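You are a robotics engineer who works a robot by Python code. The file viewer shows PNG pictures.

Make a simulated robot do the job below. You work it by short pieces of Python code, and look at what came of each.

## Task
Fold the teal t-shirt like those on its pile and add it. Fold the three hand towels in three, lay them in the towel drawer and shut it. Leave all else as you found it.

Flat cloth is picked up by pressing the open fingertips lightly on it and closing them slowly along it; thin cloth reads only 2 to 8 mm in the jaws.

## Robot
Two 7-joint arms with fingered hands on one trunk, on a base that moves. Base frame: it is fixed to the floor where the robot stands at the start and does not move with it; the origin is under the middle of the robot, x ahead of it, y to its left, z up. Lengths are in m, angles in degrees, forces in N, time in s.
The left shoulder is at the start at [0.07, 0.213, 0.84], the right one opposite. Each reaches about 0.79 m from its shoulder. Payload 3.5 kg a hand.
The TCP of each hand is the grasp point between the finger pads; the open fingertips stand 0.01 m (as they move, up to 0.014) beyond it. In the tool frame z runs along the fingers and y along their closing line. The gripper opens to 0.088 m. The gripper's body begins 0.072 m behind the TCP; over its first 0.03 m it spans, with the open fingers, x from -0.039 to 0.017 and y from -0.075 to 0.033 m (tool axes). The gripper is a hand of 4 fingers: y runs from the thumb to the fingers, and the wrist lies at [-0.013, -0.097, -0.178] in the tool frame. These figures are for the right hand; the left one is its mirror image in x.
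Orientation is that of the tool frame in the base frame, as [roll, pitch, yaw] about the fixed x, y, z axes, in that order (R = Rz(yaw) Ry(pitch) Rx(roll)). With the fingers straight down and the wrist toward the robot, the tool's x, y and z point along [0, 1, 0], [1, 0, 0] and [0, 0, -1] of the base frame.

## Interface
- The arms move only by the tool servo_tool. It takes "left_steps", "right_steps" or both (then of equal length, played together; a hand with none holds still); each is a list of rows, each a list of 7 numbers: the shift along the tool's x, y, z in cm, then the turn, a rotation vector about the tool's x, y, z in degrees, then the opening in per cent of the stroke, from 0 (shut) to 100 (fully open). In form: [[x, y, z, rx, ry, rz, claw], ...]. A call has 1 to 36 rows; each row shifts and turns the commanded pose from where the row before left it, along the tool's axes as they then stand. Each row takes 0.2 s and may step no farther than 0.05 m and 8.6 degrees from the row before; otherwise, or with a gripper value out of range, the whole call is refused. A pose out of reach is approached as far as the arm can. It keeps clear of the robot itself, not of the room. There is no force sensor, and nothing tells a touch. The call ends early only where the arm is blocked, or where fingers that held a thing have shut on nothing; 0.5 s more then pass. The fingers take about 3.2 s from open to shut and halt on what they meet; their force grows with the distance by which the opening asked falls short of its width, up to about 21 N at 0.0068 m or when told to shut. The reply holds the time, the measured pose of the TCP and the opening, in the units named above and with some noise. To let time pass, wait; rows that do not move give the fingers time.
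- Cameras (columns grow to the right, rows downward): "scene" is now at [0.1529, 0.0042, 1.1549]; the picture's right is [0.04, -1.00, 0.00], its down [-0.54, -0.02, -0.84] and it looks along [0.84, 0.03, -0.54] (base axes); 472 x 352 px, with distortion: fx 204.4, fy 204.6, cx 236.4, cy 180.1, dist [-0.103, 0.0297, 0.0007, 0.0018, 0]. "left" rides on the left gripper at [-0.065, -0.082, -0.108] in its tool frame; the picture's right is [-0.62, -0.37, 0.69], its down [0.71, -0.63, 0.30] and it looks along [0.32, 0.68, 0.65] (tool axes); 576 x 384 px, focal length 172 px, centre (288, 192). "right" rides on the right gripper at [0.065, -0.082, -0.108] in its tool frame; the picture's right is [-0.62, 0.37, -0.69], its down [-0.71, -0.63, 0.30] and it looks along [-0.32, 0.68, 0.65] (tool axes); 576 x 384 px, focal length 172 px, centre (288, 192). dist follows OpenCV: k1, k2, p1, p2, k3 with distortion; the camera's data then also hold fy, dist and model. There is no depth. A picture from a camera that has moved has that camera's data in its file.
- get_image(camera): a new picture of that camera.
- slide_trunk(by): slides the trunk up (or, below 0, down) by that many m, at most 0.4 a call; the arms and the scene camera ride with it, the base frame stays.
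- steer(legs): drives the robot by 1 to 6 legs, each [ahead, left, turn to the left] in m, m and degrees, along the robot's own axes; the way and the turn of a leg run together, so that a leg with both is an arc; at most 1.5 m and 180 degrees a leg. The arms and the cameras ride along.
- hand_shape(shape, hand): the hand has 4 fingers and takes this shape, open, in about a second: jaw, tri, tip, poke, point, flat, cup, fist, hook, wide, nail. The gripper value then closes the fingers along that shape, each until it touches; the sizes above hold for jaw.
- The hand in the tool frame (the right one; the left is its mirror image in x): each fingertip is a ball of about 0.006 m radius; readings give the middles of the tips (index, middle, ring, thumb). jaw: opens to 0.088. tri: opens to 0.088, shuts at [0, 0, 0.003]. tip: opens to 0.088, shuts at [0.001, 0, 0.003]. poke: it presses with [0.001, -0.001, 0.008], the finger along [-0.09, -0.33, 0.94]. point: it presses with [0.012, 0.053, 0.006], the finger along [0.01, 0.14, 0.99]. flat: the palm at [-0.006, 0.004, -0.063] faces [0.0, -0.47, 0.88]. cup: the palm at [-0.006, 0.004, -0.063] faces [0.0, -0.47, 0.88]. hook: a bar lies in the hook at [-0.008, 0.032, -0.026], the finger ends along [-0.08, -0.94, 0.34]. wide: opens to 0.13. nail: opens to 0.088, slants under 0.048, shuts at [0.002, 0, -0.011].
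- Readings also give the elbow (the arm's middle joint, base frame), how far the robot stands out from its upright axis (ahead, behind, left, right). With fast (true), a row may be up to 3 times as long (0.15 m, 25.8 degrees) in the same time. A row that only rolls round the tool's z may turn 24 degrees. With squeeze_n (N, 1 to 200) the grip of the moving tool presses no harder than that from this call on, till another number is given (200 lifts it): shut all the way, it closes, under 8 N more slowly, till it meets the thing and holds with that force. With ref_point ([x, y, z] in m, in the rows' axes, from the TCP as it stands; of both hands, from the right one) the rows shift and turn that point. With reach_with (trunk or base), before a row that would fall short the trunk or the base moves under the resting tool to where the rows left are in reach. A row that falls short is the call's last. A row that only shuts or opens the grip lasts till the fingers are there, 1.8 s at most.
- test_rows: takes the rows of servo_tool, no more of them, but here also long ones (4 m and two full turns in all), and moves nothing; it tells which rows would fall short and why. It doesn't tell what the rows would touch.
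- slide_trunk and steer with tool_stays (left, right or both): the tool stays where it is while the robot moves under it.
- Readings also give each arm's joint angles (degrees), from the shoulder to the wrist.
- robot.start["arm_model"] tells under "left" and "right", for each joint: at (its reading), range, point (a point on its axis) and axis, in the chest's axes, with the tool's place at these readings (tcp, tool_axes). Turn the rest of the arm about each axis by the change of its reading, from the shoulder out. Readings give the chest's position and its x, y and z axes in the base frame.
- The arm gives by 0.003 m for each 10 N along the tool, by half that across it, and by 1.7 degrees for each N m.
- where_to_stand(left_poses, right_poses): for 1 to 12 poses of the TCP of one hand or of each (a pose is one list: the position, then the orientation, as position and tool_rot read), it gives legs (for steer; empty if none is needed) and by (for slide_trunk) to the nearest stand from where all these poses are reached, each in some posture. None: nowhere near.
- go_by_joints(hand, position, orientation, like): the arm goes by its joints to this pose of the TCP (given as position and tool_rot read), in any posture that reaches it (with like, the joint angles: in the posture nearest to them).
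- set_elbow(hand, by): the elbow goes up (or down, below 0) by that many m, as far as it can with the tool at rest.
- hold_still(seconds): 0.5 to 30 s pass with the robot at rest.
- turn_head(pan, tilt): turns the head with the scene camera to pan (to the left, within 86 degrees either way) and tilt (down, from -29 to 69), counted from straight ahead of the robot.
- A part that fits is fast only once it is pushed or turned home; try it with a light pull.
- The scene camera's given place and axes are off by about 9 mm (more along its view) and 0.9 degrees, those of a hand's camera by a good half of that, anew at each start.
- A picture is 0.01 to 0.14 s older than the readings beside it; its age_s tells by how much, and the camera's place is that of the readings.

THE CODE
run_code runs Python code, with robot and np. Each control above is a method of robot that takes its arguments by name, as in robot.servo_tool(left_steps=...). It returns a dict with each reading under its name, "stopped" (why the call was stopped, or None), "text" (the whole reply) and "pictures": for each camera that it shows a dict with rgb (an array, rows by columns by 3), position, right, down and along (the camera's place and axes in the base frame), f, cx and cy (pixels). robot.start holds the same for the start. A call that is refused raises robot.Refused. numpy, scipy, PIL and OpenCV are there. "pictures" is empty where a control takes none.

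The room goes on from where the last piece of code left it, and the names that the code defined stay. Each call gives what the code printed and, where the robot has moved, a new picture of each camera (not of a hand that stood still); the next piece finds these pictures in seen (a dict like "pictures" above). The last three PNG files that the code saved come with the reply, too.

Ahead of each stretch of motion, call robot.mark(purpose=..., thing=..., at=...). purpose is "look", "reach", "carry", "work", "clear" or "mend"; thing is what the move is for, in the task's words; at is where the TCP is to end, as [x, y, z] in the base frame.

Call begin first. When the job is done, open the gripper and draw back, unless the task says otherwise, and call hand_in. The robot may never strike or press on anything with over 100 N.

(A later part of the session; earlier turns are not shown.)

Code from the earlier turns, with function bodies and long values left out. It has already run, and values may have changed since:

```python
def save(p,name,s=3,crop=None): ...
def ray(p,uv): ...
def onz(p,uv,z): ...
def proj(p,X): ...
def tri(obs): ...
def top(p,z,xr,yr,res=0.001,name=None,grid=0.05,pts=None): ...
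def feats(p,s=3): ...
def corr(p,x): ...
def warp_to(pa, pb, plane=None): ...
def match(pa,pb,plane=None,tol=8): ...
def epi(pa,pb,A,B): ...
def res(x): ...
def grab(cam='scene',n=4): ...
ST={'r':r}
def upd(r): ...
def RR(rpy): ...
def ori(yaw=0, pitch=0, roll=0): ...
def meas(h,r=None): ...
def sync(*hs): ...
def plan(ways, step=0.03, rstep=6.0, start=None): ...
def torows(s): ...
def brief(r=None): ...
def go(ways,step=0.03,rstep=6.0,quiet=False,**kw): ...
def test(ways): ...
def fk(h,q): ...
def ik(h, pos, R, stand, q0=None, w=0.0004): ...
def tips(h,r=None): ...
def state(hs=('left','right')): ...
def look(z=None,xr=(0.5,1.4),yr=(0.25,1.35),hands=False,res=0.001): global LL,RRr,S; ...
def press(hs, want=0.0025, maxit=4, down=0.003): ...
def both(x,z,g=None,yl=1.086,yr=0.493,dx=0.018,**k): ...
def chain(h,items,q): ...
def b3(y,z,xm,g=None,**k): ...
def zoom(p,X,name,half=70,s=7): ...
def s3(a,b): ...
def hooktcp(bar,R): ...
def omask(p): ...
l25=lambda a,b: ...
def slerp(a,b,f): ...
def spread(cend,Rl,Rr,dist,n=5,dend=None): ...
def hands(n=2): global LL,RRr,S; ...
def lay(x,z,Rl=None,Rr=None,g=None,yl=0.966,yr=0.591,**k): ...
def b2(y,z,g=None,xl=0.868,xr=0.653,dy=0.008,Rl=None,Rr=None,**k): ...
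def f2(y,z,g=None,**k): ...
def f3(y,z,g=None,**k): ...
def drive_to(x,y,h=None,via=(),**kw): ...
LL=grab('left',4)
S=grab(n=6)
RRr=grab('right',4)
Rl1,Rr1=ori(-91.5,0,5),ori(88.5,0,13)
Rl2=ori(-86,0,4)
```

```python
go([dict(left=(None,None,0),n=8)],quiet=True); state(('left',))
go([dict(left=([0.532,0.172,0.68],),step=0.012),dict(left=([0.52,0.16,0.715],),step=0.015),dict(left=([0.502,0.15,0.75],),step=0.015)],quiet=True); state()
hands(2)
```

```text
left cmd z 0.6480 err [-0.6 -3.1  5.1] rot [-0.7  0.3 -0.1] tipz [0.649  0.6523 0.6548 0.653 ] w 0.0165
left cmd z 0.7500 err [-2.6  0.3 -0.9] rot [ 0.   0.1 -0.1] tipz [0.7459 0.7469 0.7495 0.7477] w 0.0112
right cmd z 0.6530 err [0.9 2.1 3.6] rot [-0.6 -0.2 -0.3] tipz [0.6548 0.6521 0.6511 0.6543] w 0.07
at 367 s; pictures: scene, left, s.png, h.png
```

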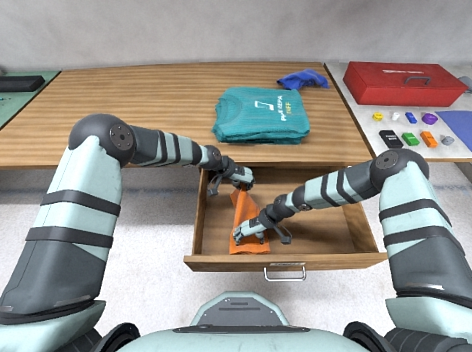

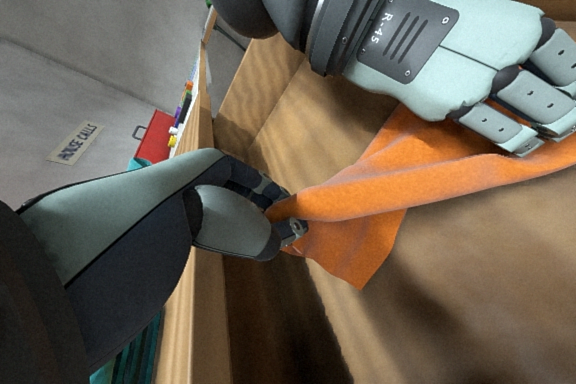

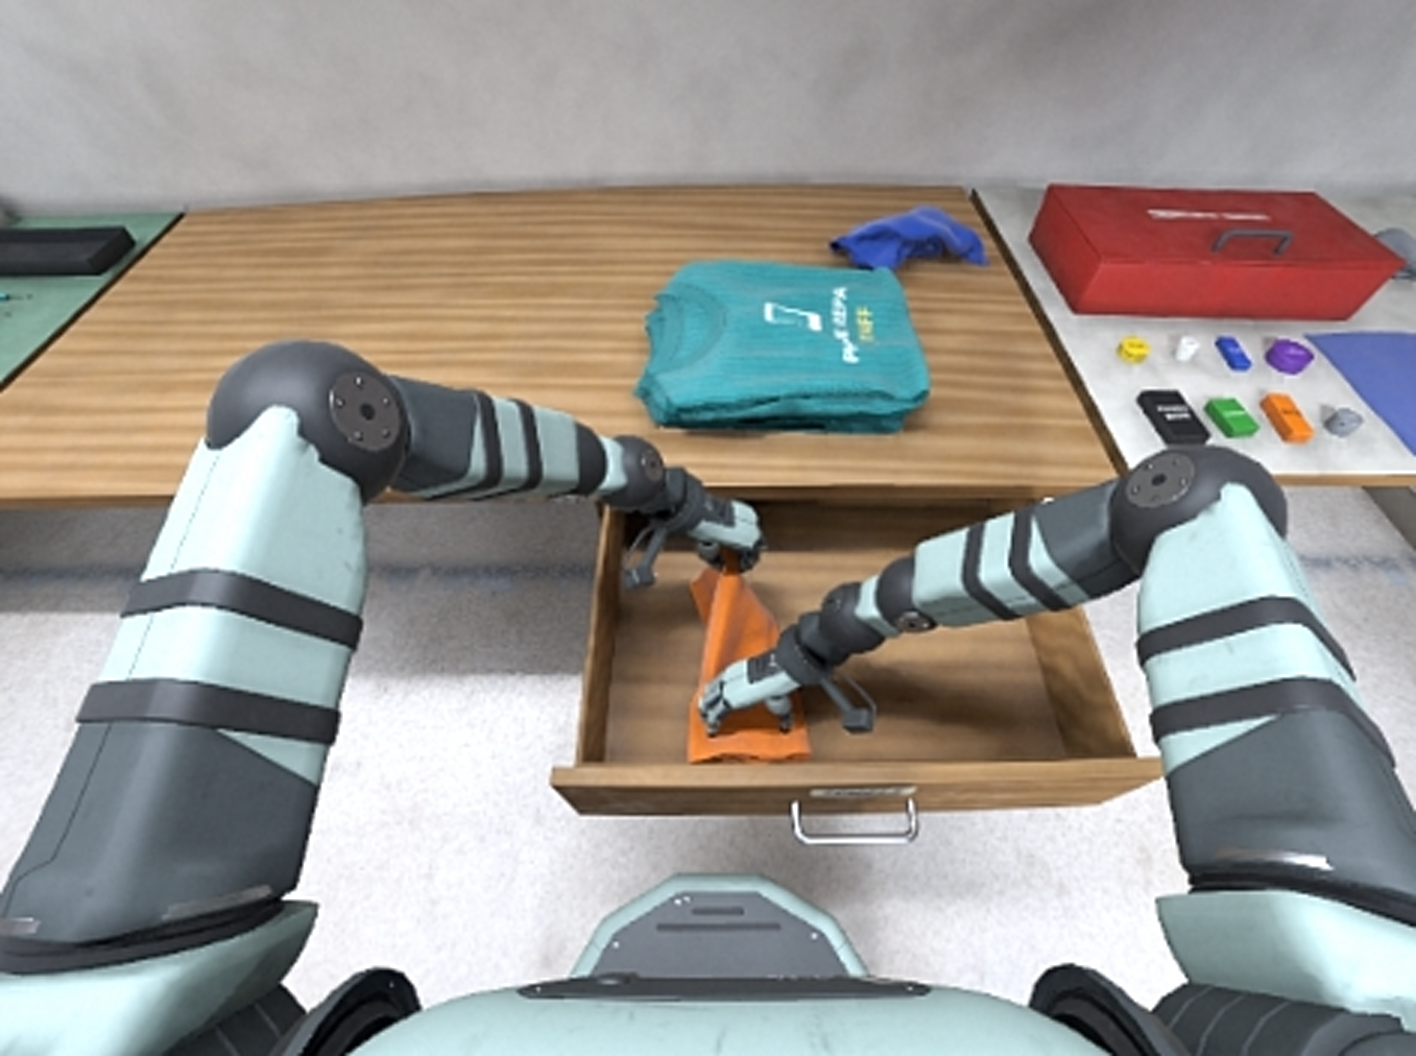

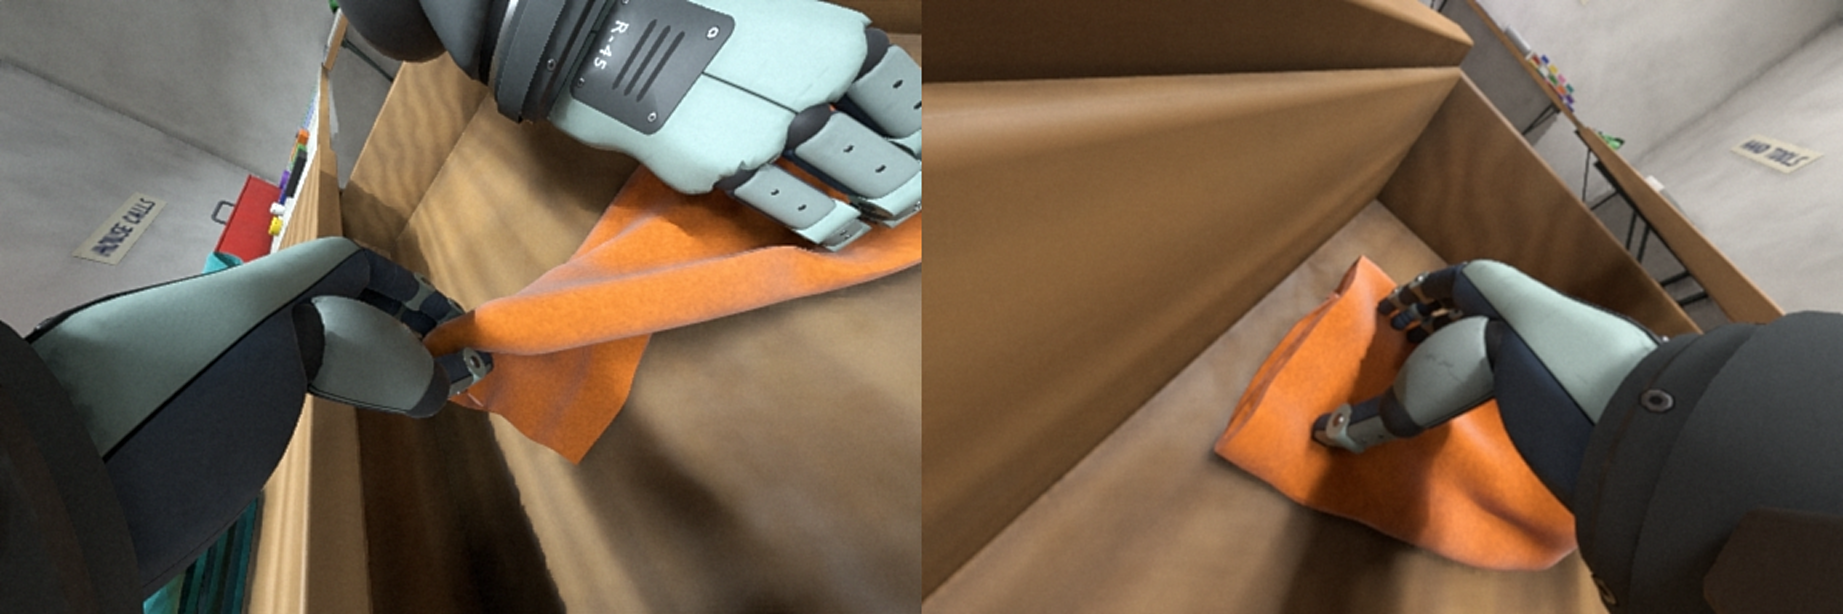

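```python
print(tri([(S,(689.5/3-0.33,584/3-0.33)),(LL,(578/1.6,463/1.6))]))
m2=zoom(LL,[0.52,0.17,0.67],'b.png',half=80,s=6)
m3=zoom(S,[0.47,0.15,0.68],'c.png',half=40,s=12)
```

```text
(array([0.5372, 0.1989, 0.6375]), [0.0048, 0.0048])
b.png origin 259 178 scale 6
c.png origin 201 164 scale 12
at 367 s; pictures: b.png, c.png
```

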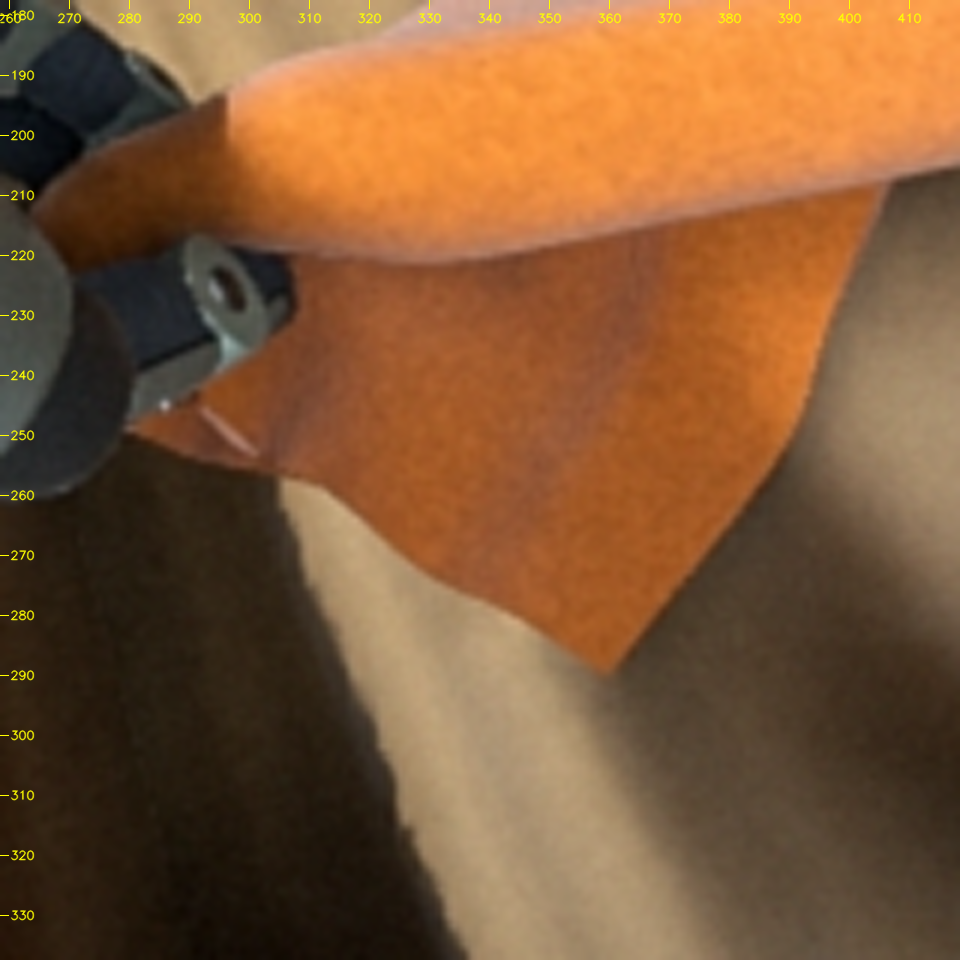

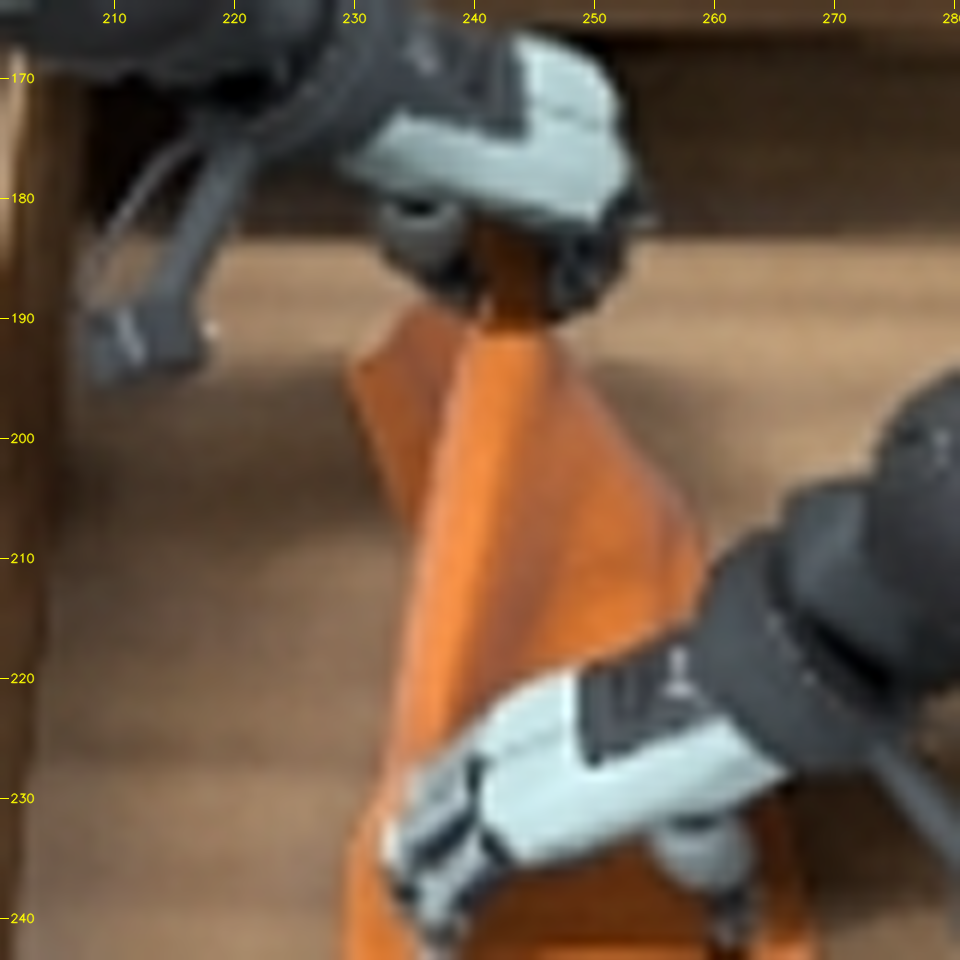

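```python
go([dict(left=([0.466,0.155,0.787],),step=0.015),dict(left=([0.463,0.215,0.785],),step=0.015)],quiet=True); state()
hands(2)
```

```text
left cmd z 0.7850 err [-1.7  0.8 -1.7] rot [-0.1  0.1 -0.1] tipz [0.7797 0.7805 0.7838 0.7819] w 0.0109
right cmd z 0.6530 err [2.1 4.4 3.8] rot [-0.7 -0.3 -0.4] tipz [0.6561 0.6519 0.652  0.6539] w 0.0468
at 370 s; pictures: scene, right, left, s.png, h.png
```

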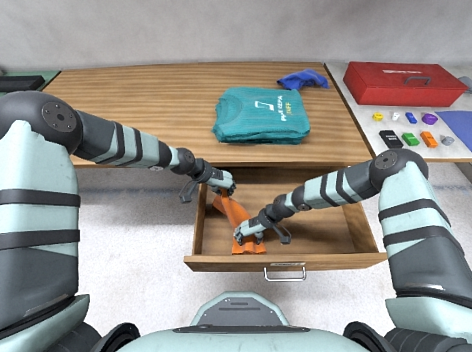

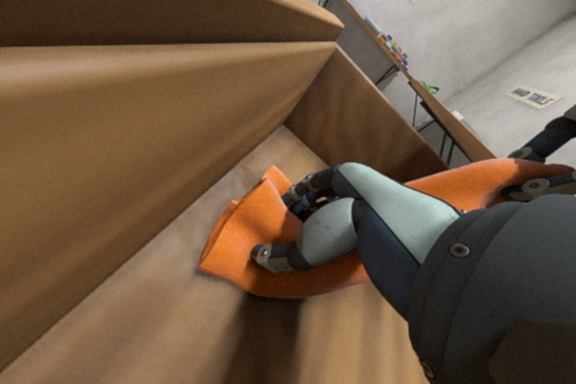

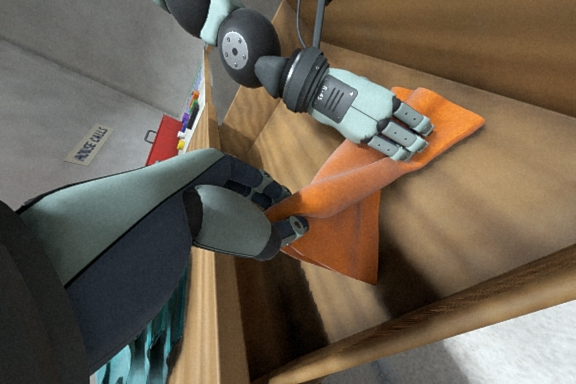

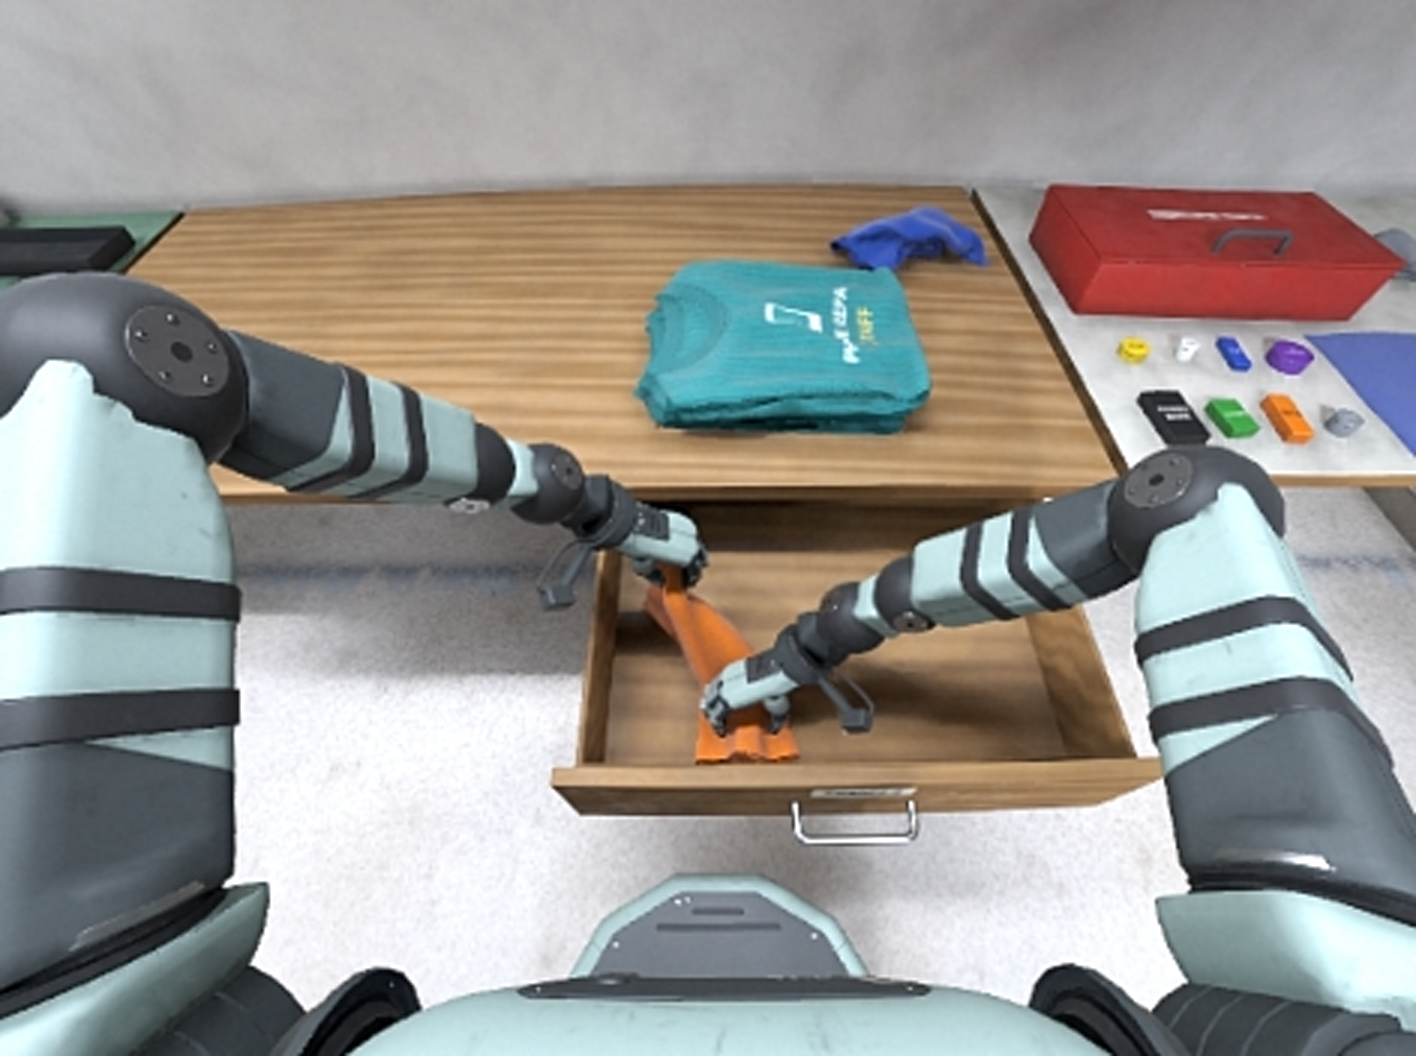

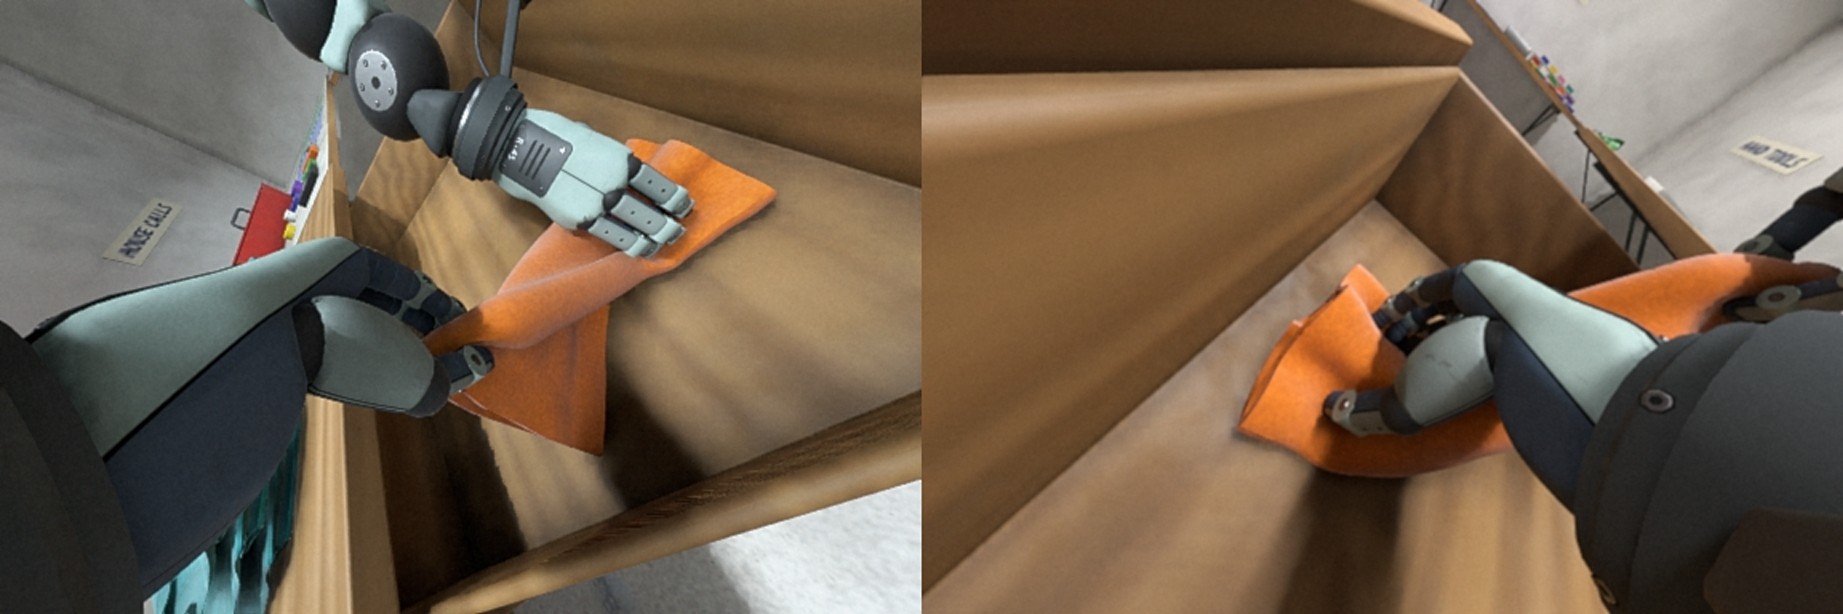

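```python
m2=zoom(LL,[0.50,0.22,0.68],'b.png',half=80,s=6)
m3=zoom(S,[0.47,0.2,0.70],'c.png',half=40,s=12)
print(tri([(S,(643/3-0.33,607/3-0.33)),(LL,(602/1.6,456/1.6))]))
```

```text
b.png origin 253 175 scale 6
c.png origin 188 162 scale 12
(array([0.4957, 0.2623, 0.645 ]), [0.0092, 0.0092])
at 370 s; pictures: b.png, c.png
```

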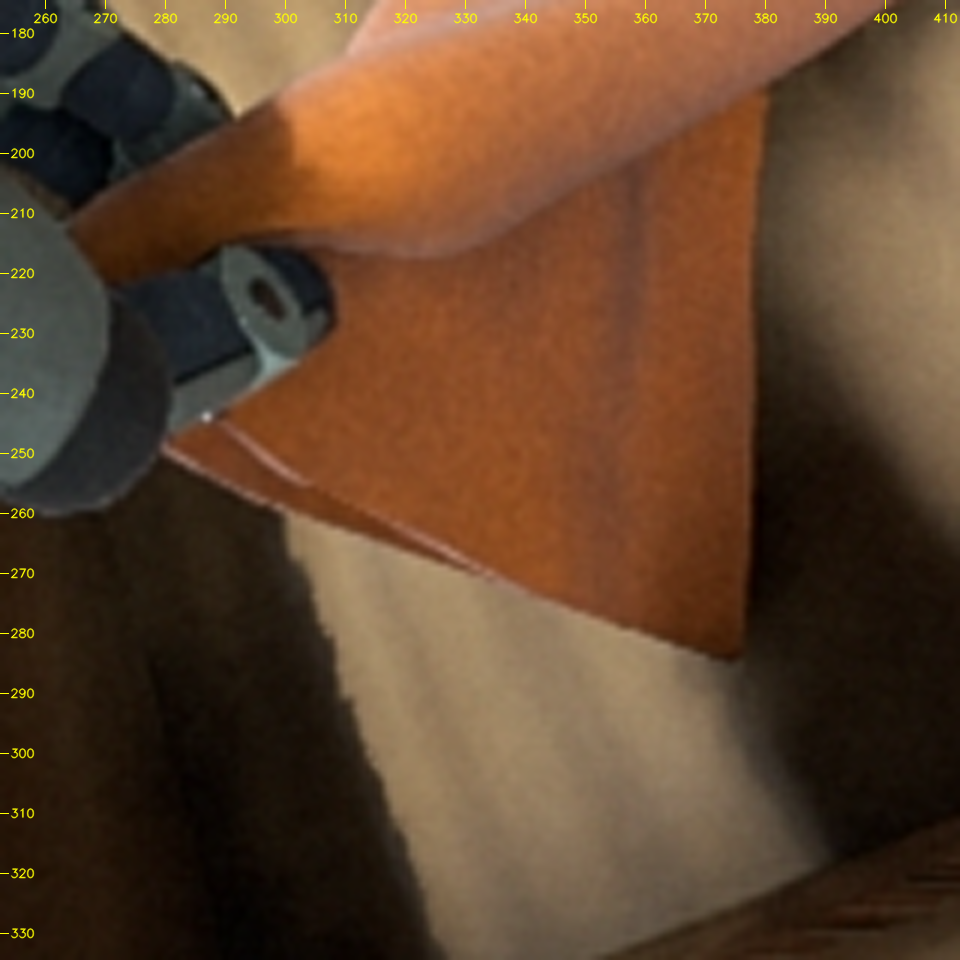

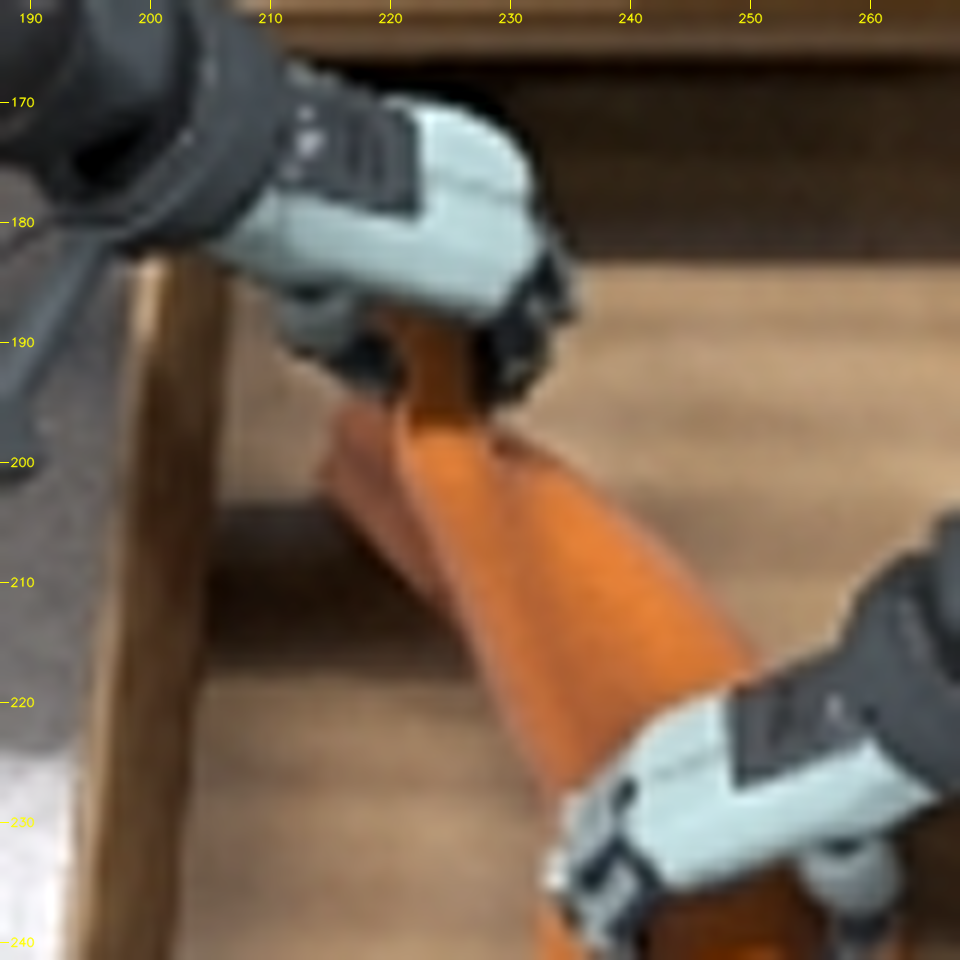

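```python
go([dict(left=([0.475,0.17,0.775],),right=(None,None,0),n=6),dict(right=(None,None,0))],quiet=True); state()
go([dict(left=([0.50,0.14,0.785],),right=([0.337,0.105,0.70],),step=0.015),
    dict(left=([0.520,0.03,0.795],ori(-88,0,7)),right=([0.335,0.0,0.75],),step=0.025)],quiet=True); state()
hands(2)
```

```text
left cmd z 0.7750 err [-0.1  1.1 -1.8] rot [-0.1  0.  -0.1] tipz [0.7697 0.7704 0.7752 0.7718] w 0.0106
right cmd z 0.6530 err [1.2 3.9 3.2] rot [-0.5 -0.1 -0.3] tipz [0.6552 0.6521 0.6525 0.6553] w 0.0154
left cmd z 0.7950 err [-0.1 -0.6 -2.1] rot [ 0.1 -0.5 -0.2] tipz [0.7891 0.7905 0.7959 0.7915] w 0.0106
right cmd z 0.7500 err [ 0.2  0.3 -1.4] rot [-0.1  0.2  0.1] tipz [0.7454 0.7435 0.7446 0.7455] w 0.0056
at 376 s; pictures: scene, right, left, s.png, h.png
```

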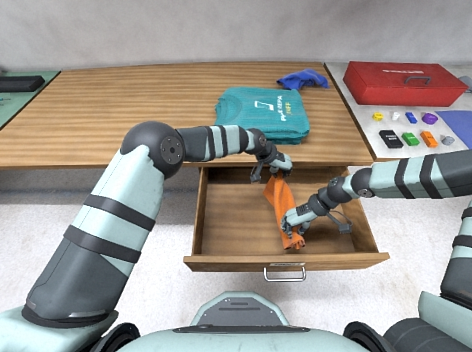

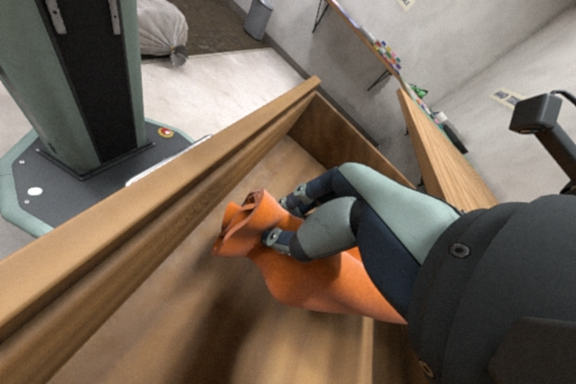

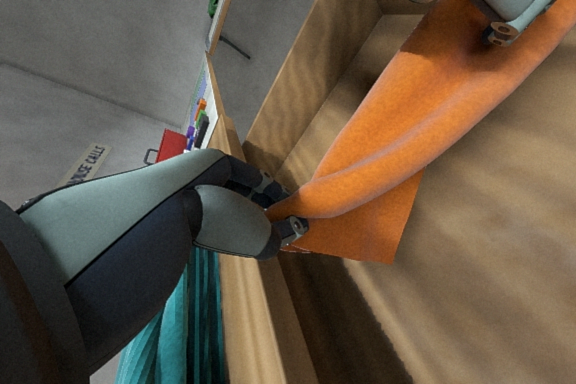

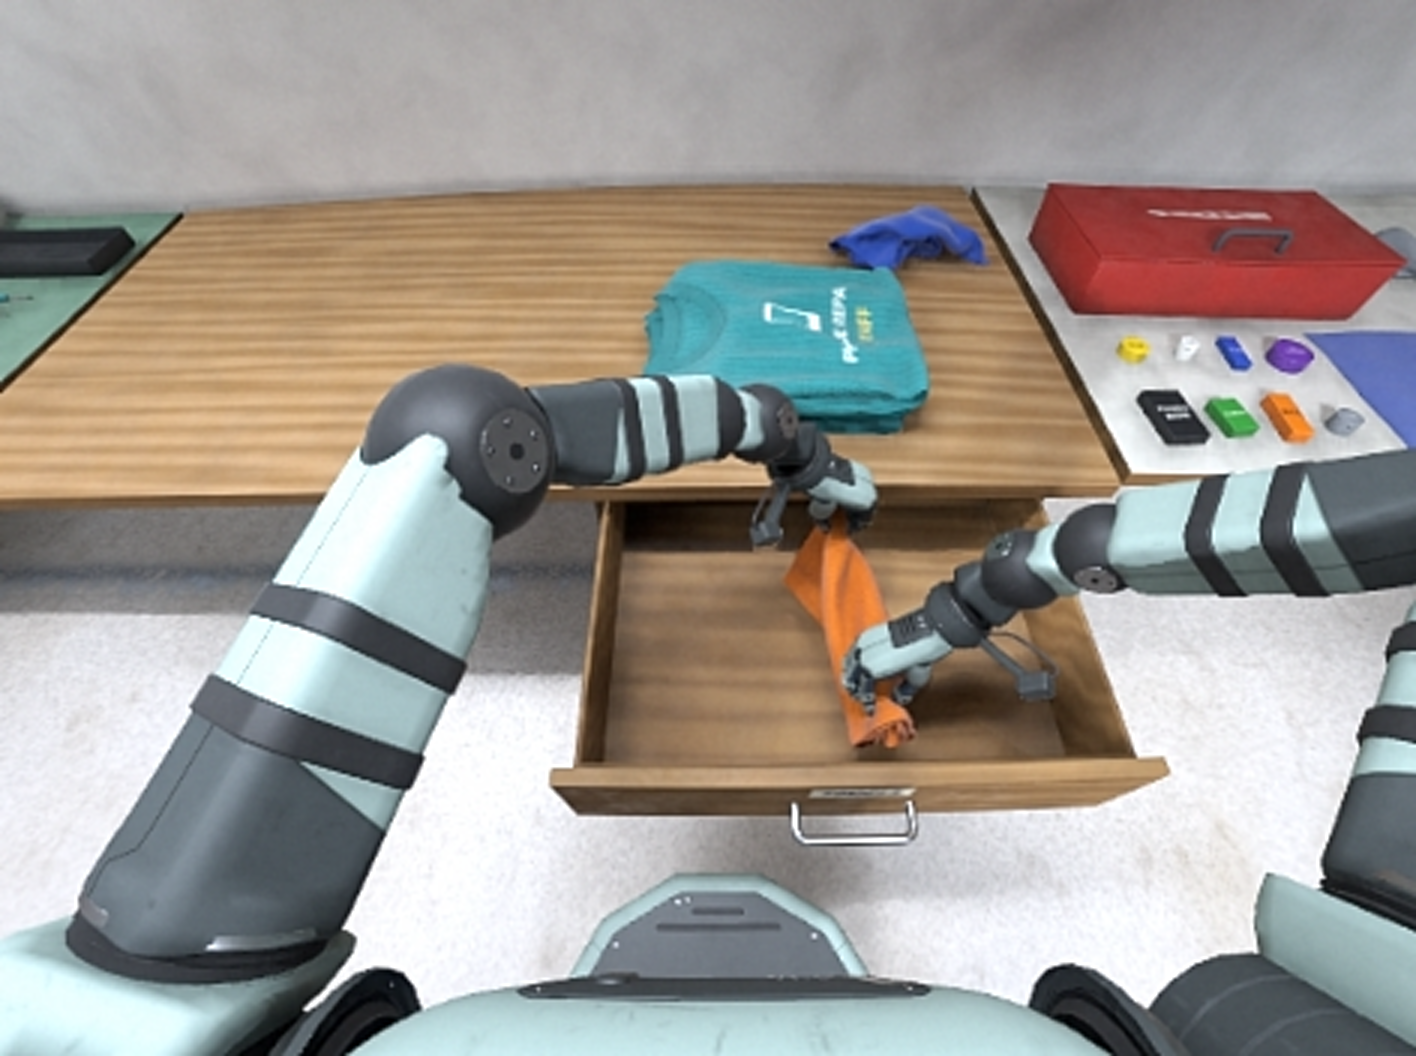

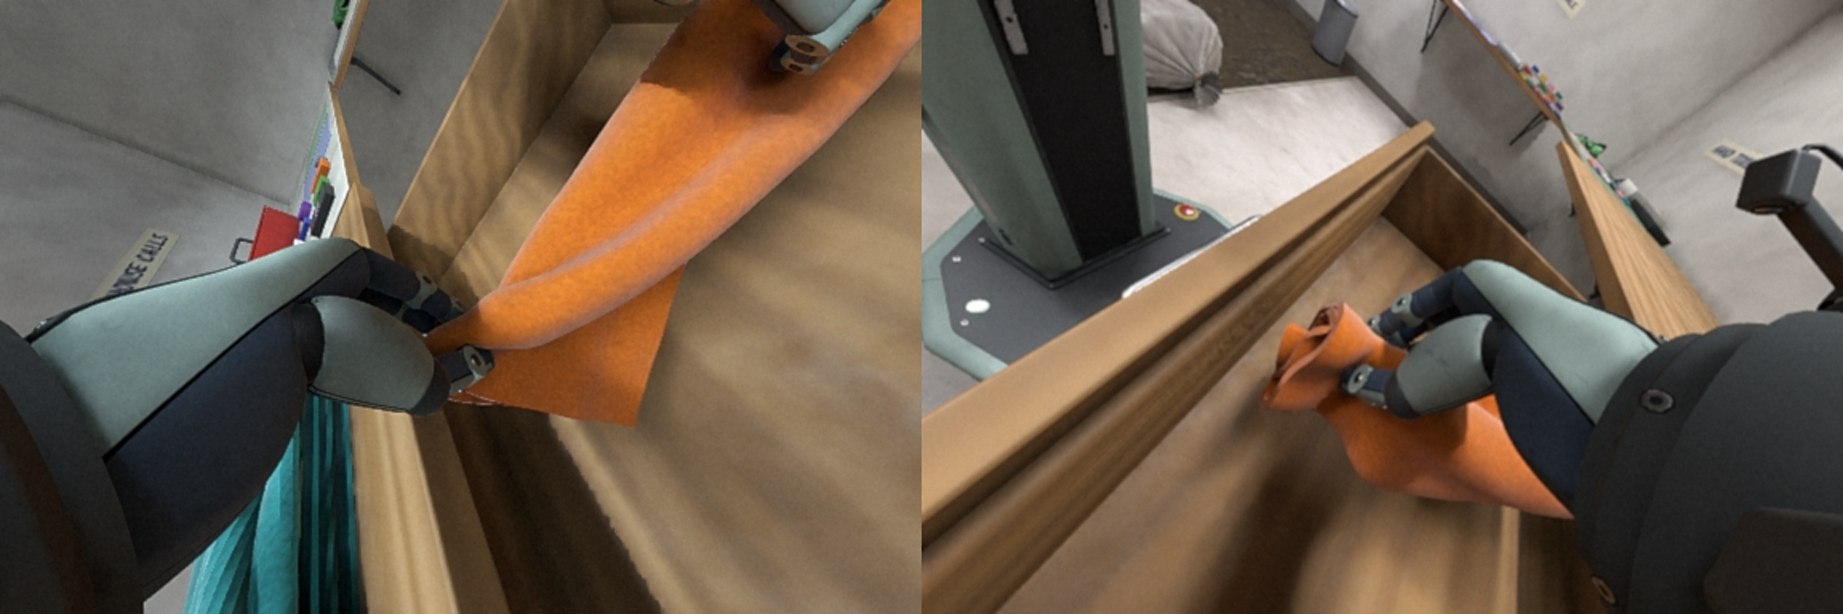

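```python
print(tri([(S,(783/3-0.33,580/3-0.33)),(LL,(636/1.6,426/1.6))]))
m3=zoom(S,[0.44,0.02,0.74],'c.png',half=50,s=10)
m1=zoom(RRr,[0.31,0.0,0.74],'a.png',half=70,s=7)
for pt in (25,40):
    t=test([dict(left=([0.52,0.03,0.795],ori(-88,pt,7))),dict(left=([0.525,0.10,0.74],ori(-88,pt,7)))])
```

```text
(array([0.4993, 0.0821, 0.7128]), [0.0022, 0.0022])
c.png origin 230 153 scale 10
a.png origin 185 140 scale 7
every row is in reach
left fingertips at the last pose, as now bent (base frame): [[0.521, 0.087, 0.741], [0.535, 0.089, 0.742], [0.548, 0.095, 0.744], [0.524, 0.106, 0.735]]
every row is in reach
left fingertips at the last pose, as now bent (base frame): [[0.521, 0.088, 0.744], [0.535, 0.091, 0.745], [0.548, 0.097, 0.746], [0.524, 0.104, 0.734]]
at 376 s; pictures: scene, c.png, a.png
```

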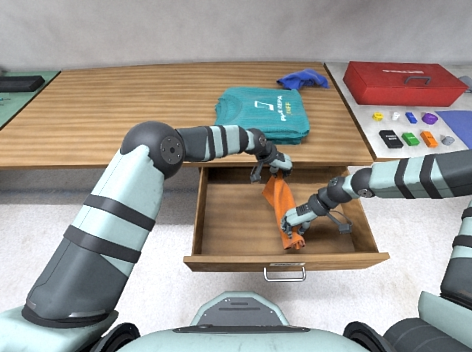

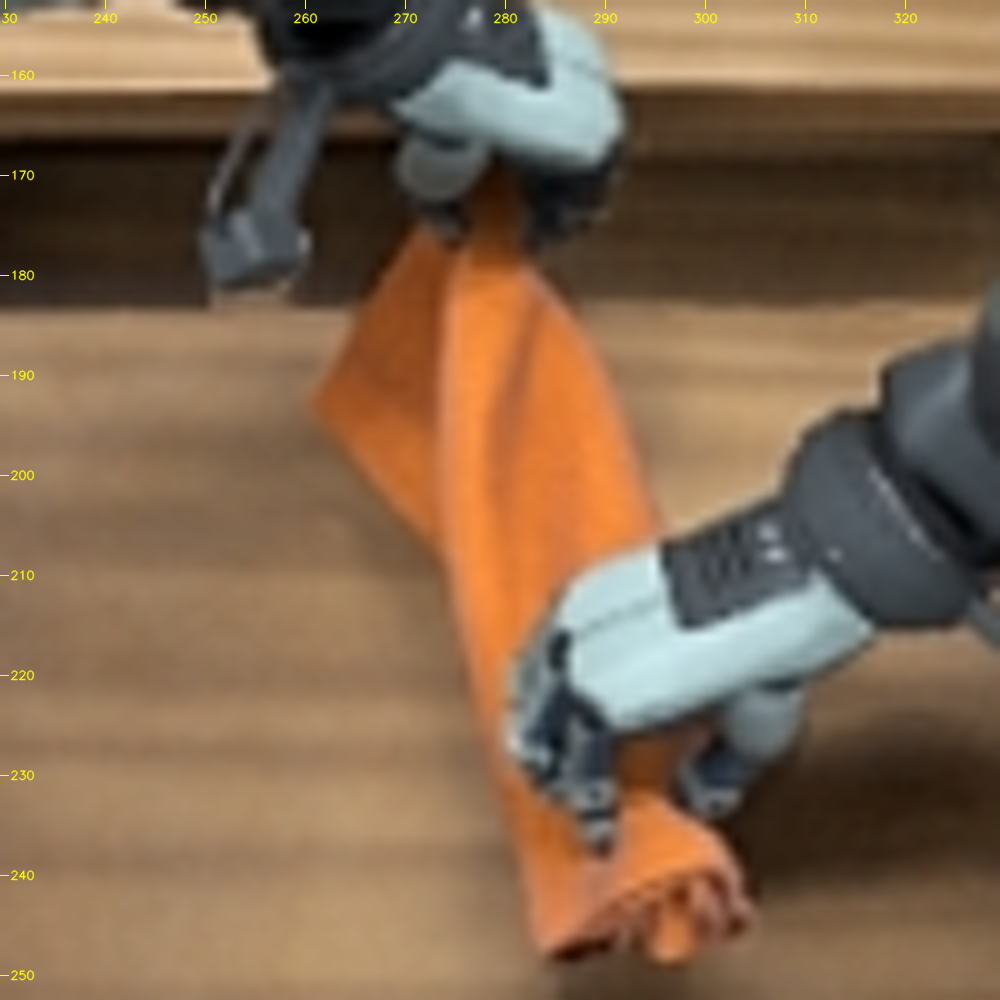

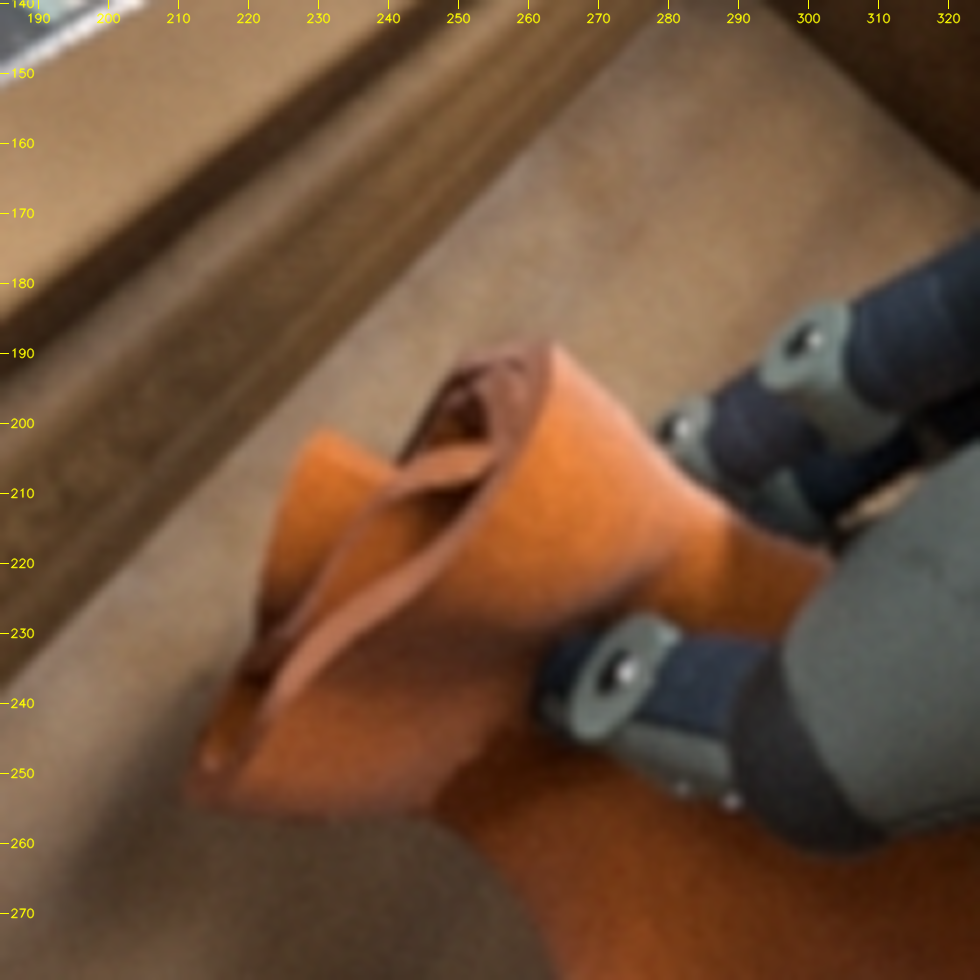

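```python
def FN(yf,zf,pt,yn,zn,xf=0.526,xn=0.336,g=None,**k): return dict(left=([xf,yf,zf],ori(-88,pt,6),g),right=([xn,yn,zn],None,g),**k)
go([FN(-0.025,0.765,42,-0.06,0.73,xf=0.524,xn=0.334,step=0.015)],quiet=True); state()
hands(2)
```

```text
left cmd z 0.7650 err [ 1.4 -0.3 -2.8] rot [ 0.  -0.3 -0. ] tipz [0.7675 0.769  0.7693 0.761 ] w 0.0109
right cmd z 0.7300 err [ 0.5  0.2 -1.6] rot [-0.   0.2  0.1] tipz [0.7249 0.722  0.7244 0.7254] w 0.005
at 379 s; pictures: scene, right, left, s.png, h.png
```

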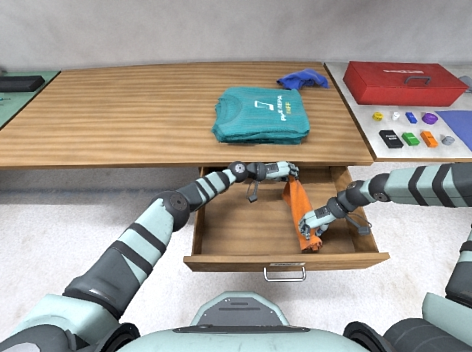

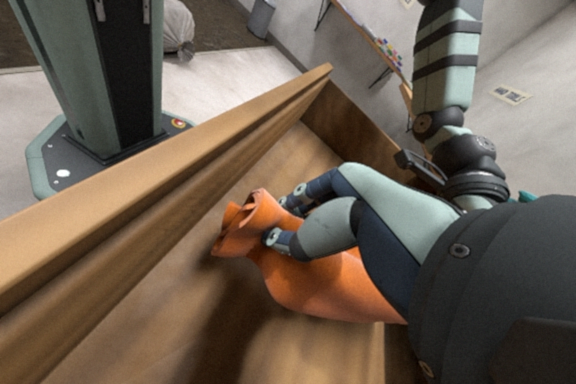

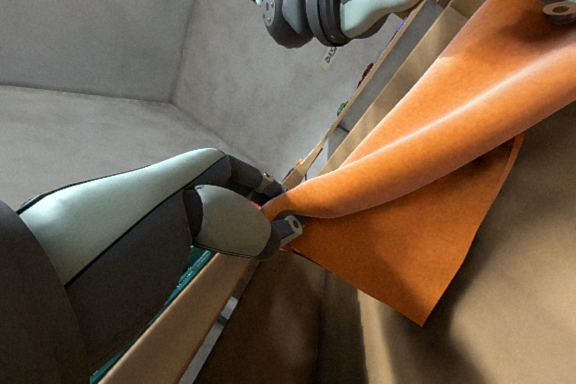

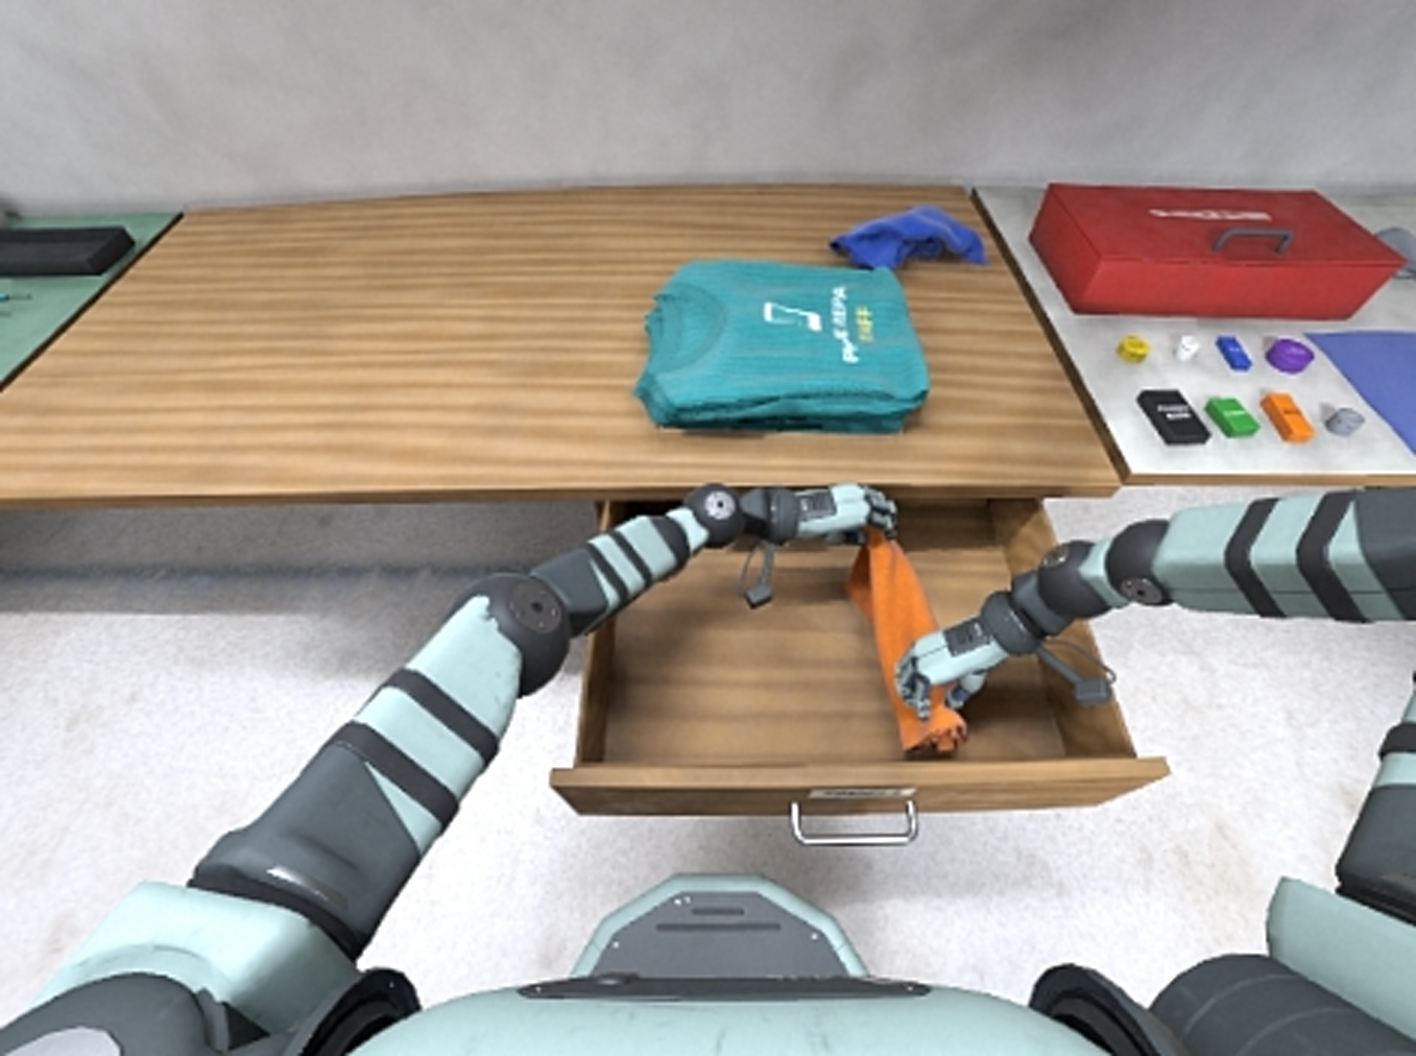

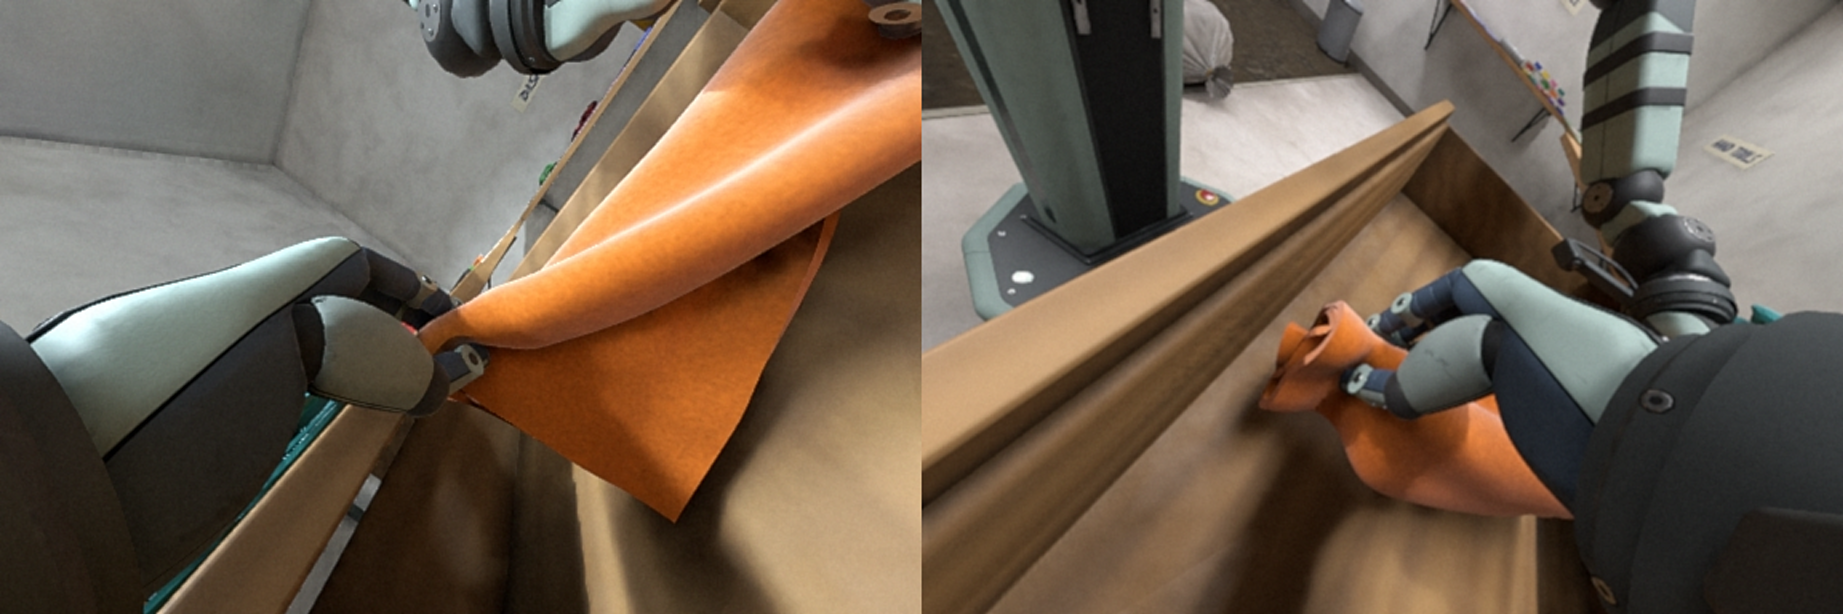

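```python
print(tri([(S,(845/3-0.33,587/3-0.33)),(LL,(675/1.6,522/1.6))]))
print(ST['r']['left_elbow'])
```

```text
(array([ 0.5268, -0.0132,  0.6361]), [0.0037, 0.0037])
[0.3121, 0.323, 0.9588]
at 379 s; pictures: none, as the robot has not moved
```

```python
go([FN(0.03,0.752,42,-0.01,0.718,xf=0.525,xn=0.335),FN(0.08,0.73,35,0.04,0.703,xf=0.527,xn=0.337),FN(0.125,0.705,23,0.082,0.69,xf=0.53,xn=0.339)],step=0.015,quiet=True); state()
hands(2)
```

```text
left cmd z 0.7050 err [ 1.2  1.2 -2.6] rot [-0.3 -0.  -0.1] tipz [0.7032 0.7057 0.7064 0.7009] w 0.0106
right cmd z 0.6900 err [ 0.1  0.7 -1.8] rot [0.  0.3 0. ] tipz [0.6847 0.6818 0.6842 0.6852] w 0.005
at 382 s; pictures: scene, right, left, s.png, h.png
```

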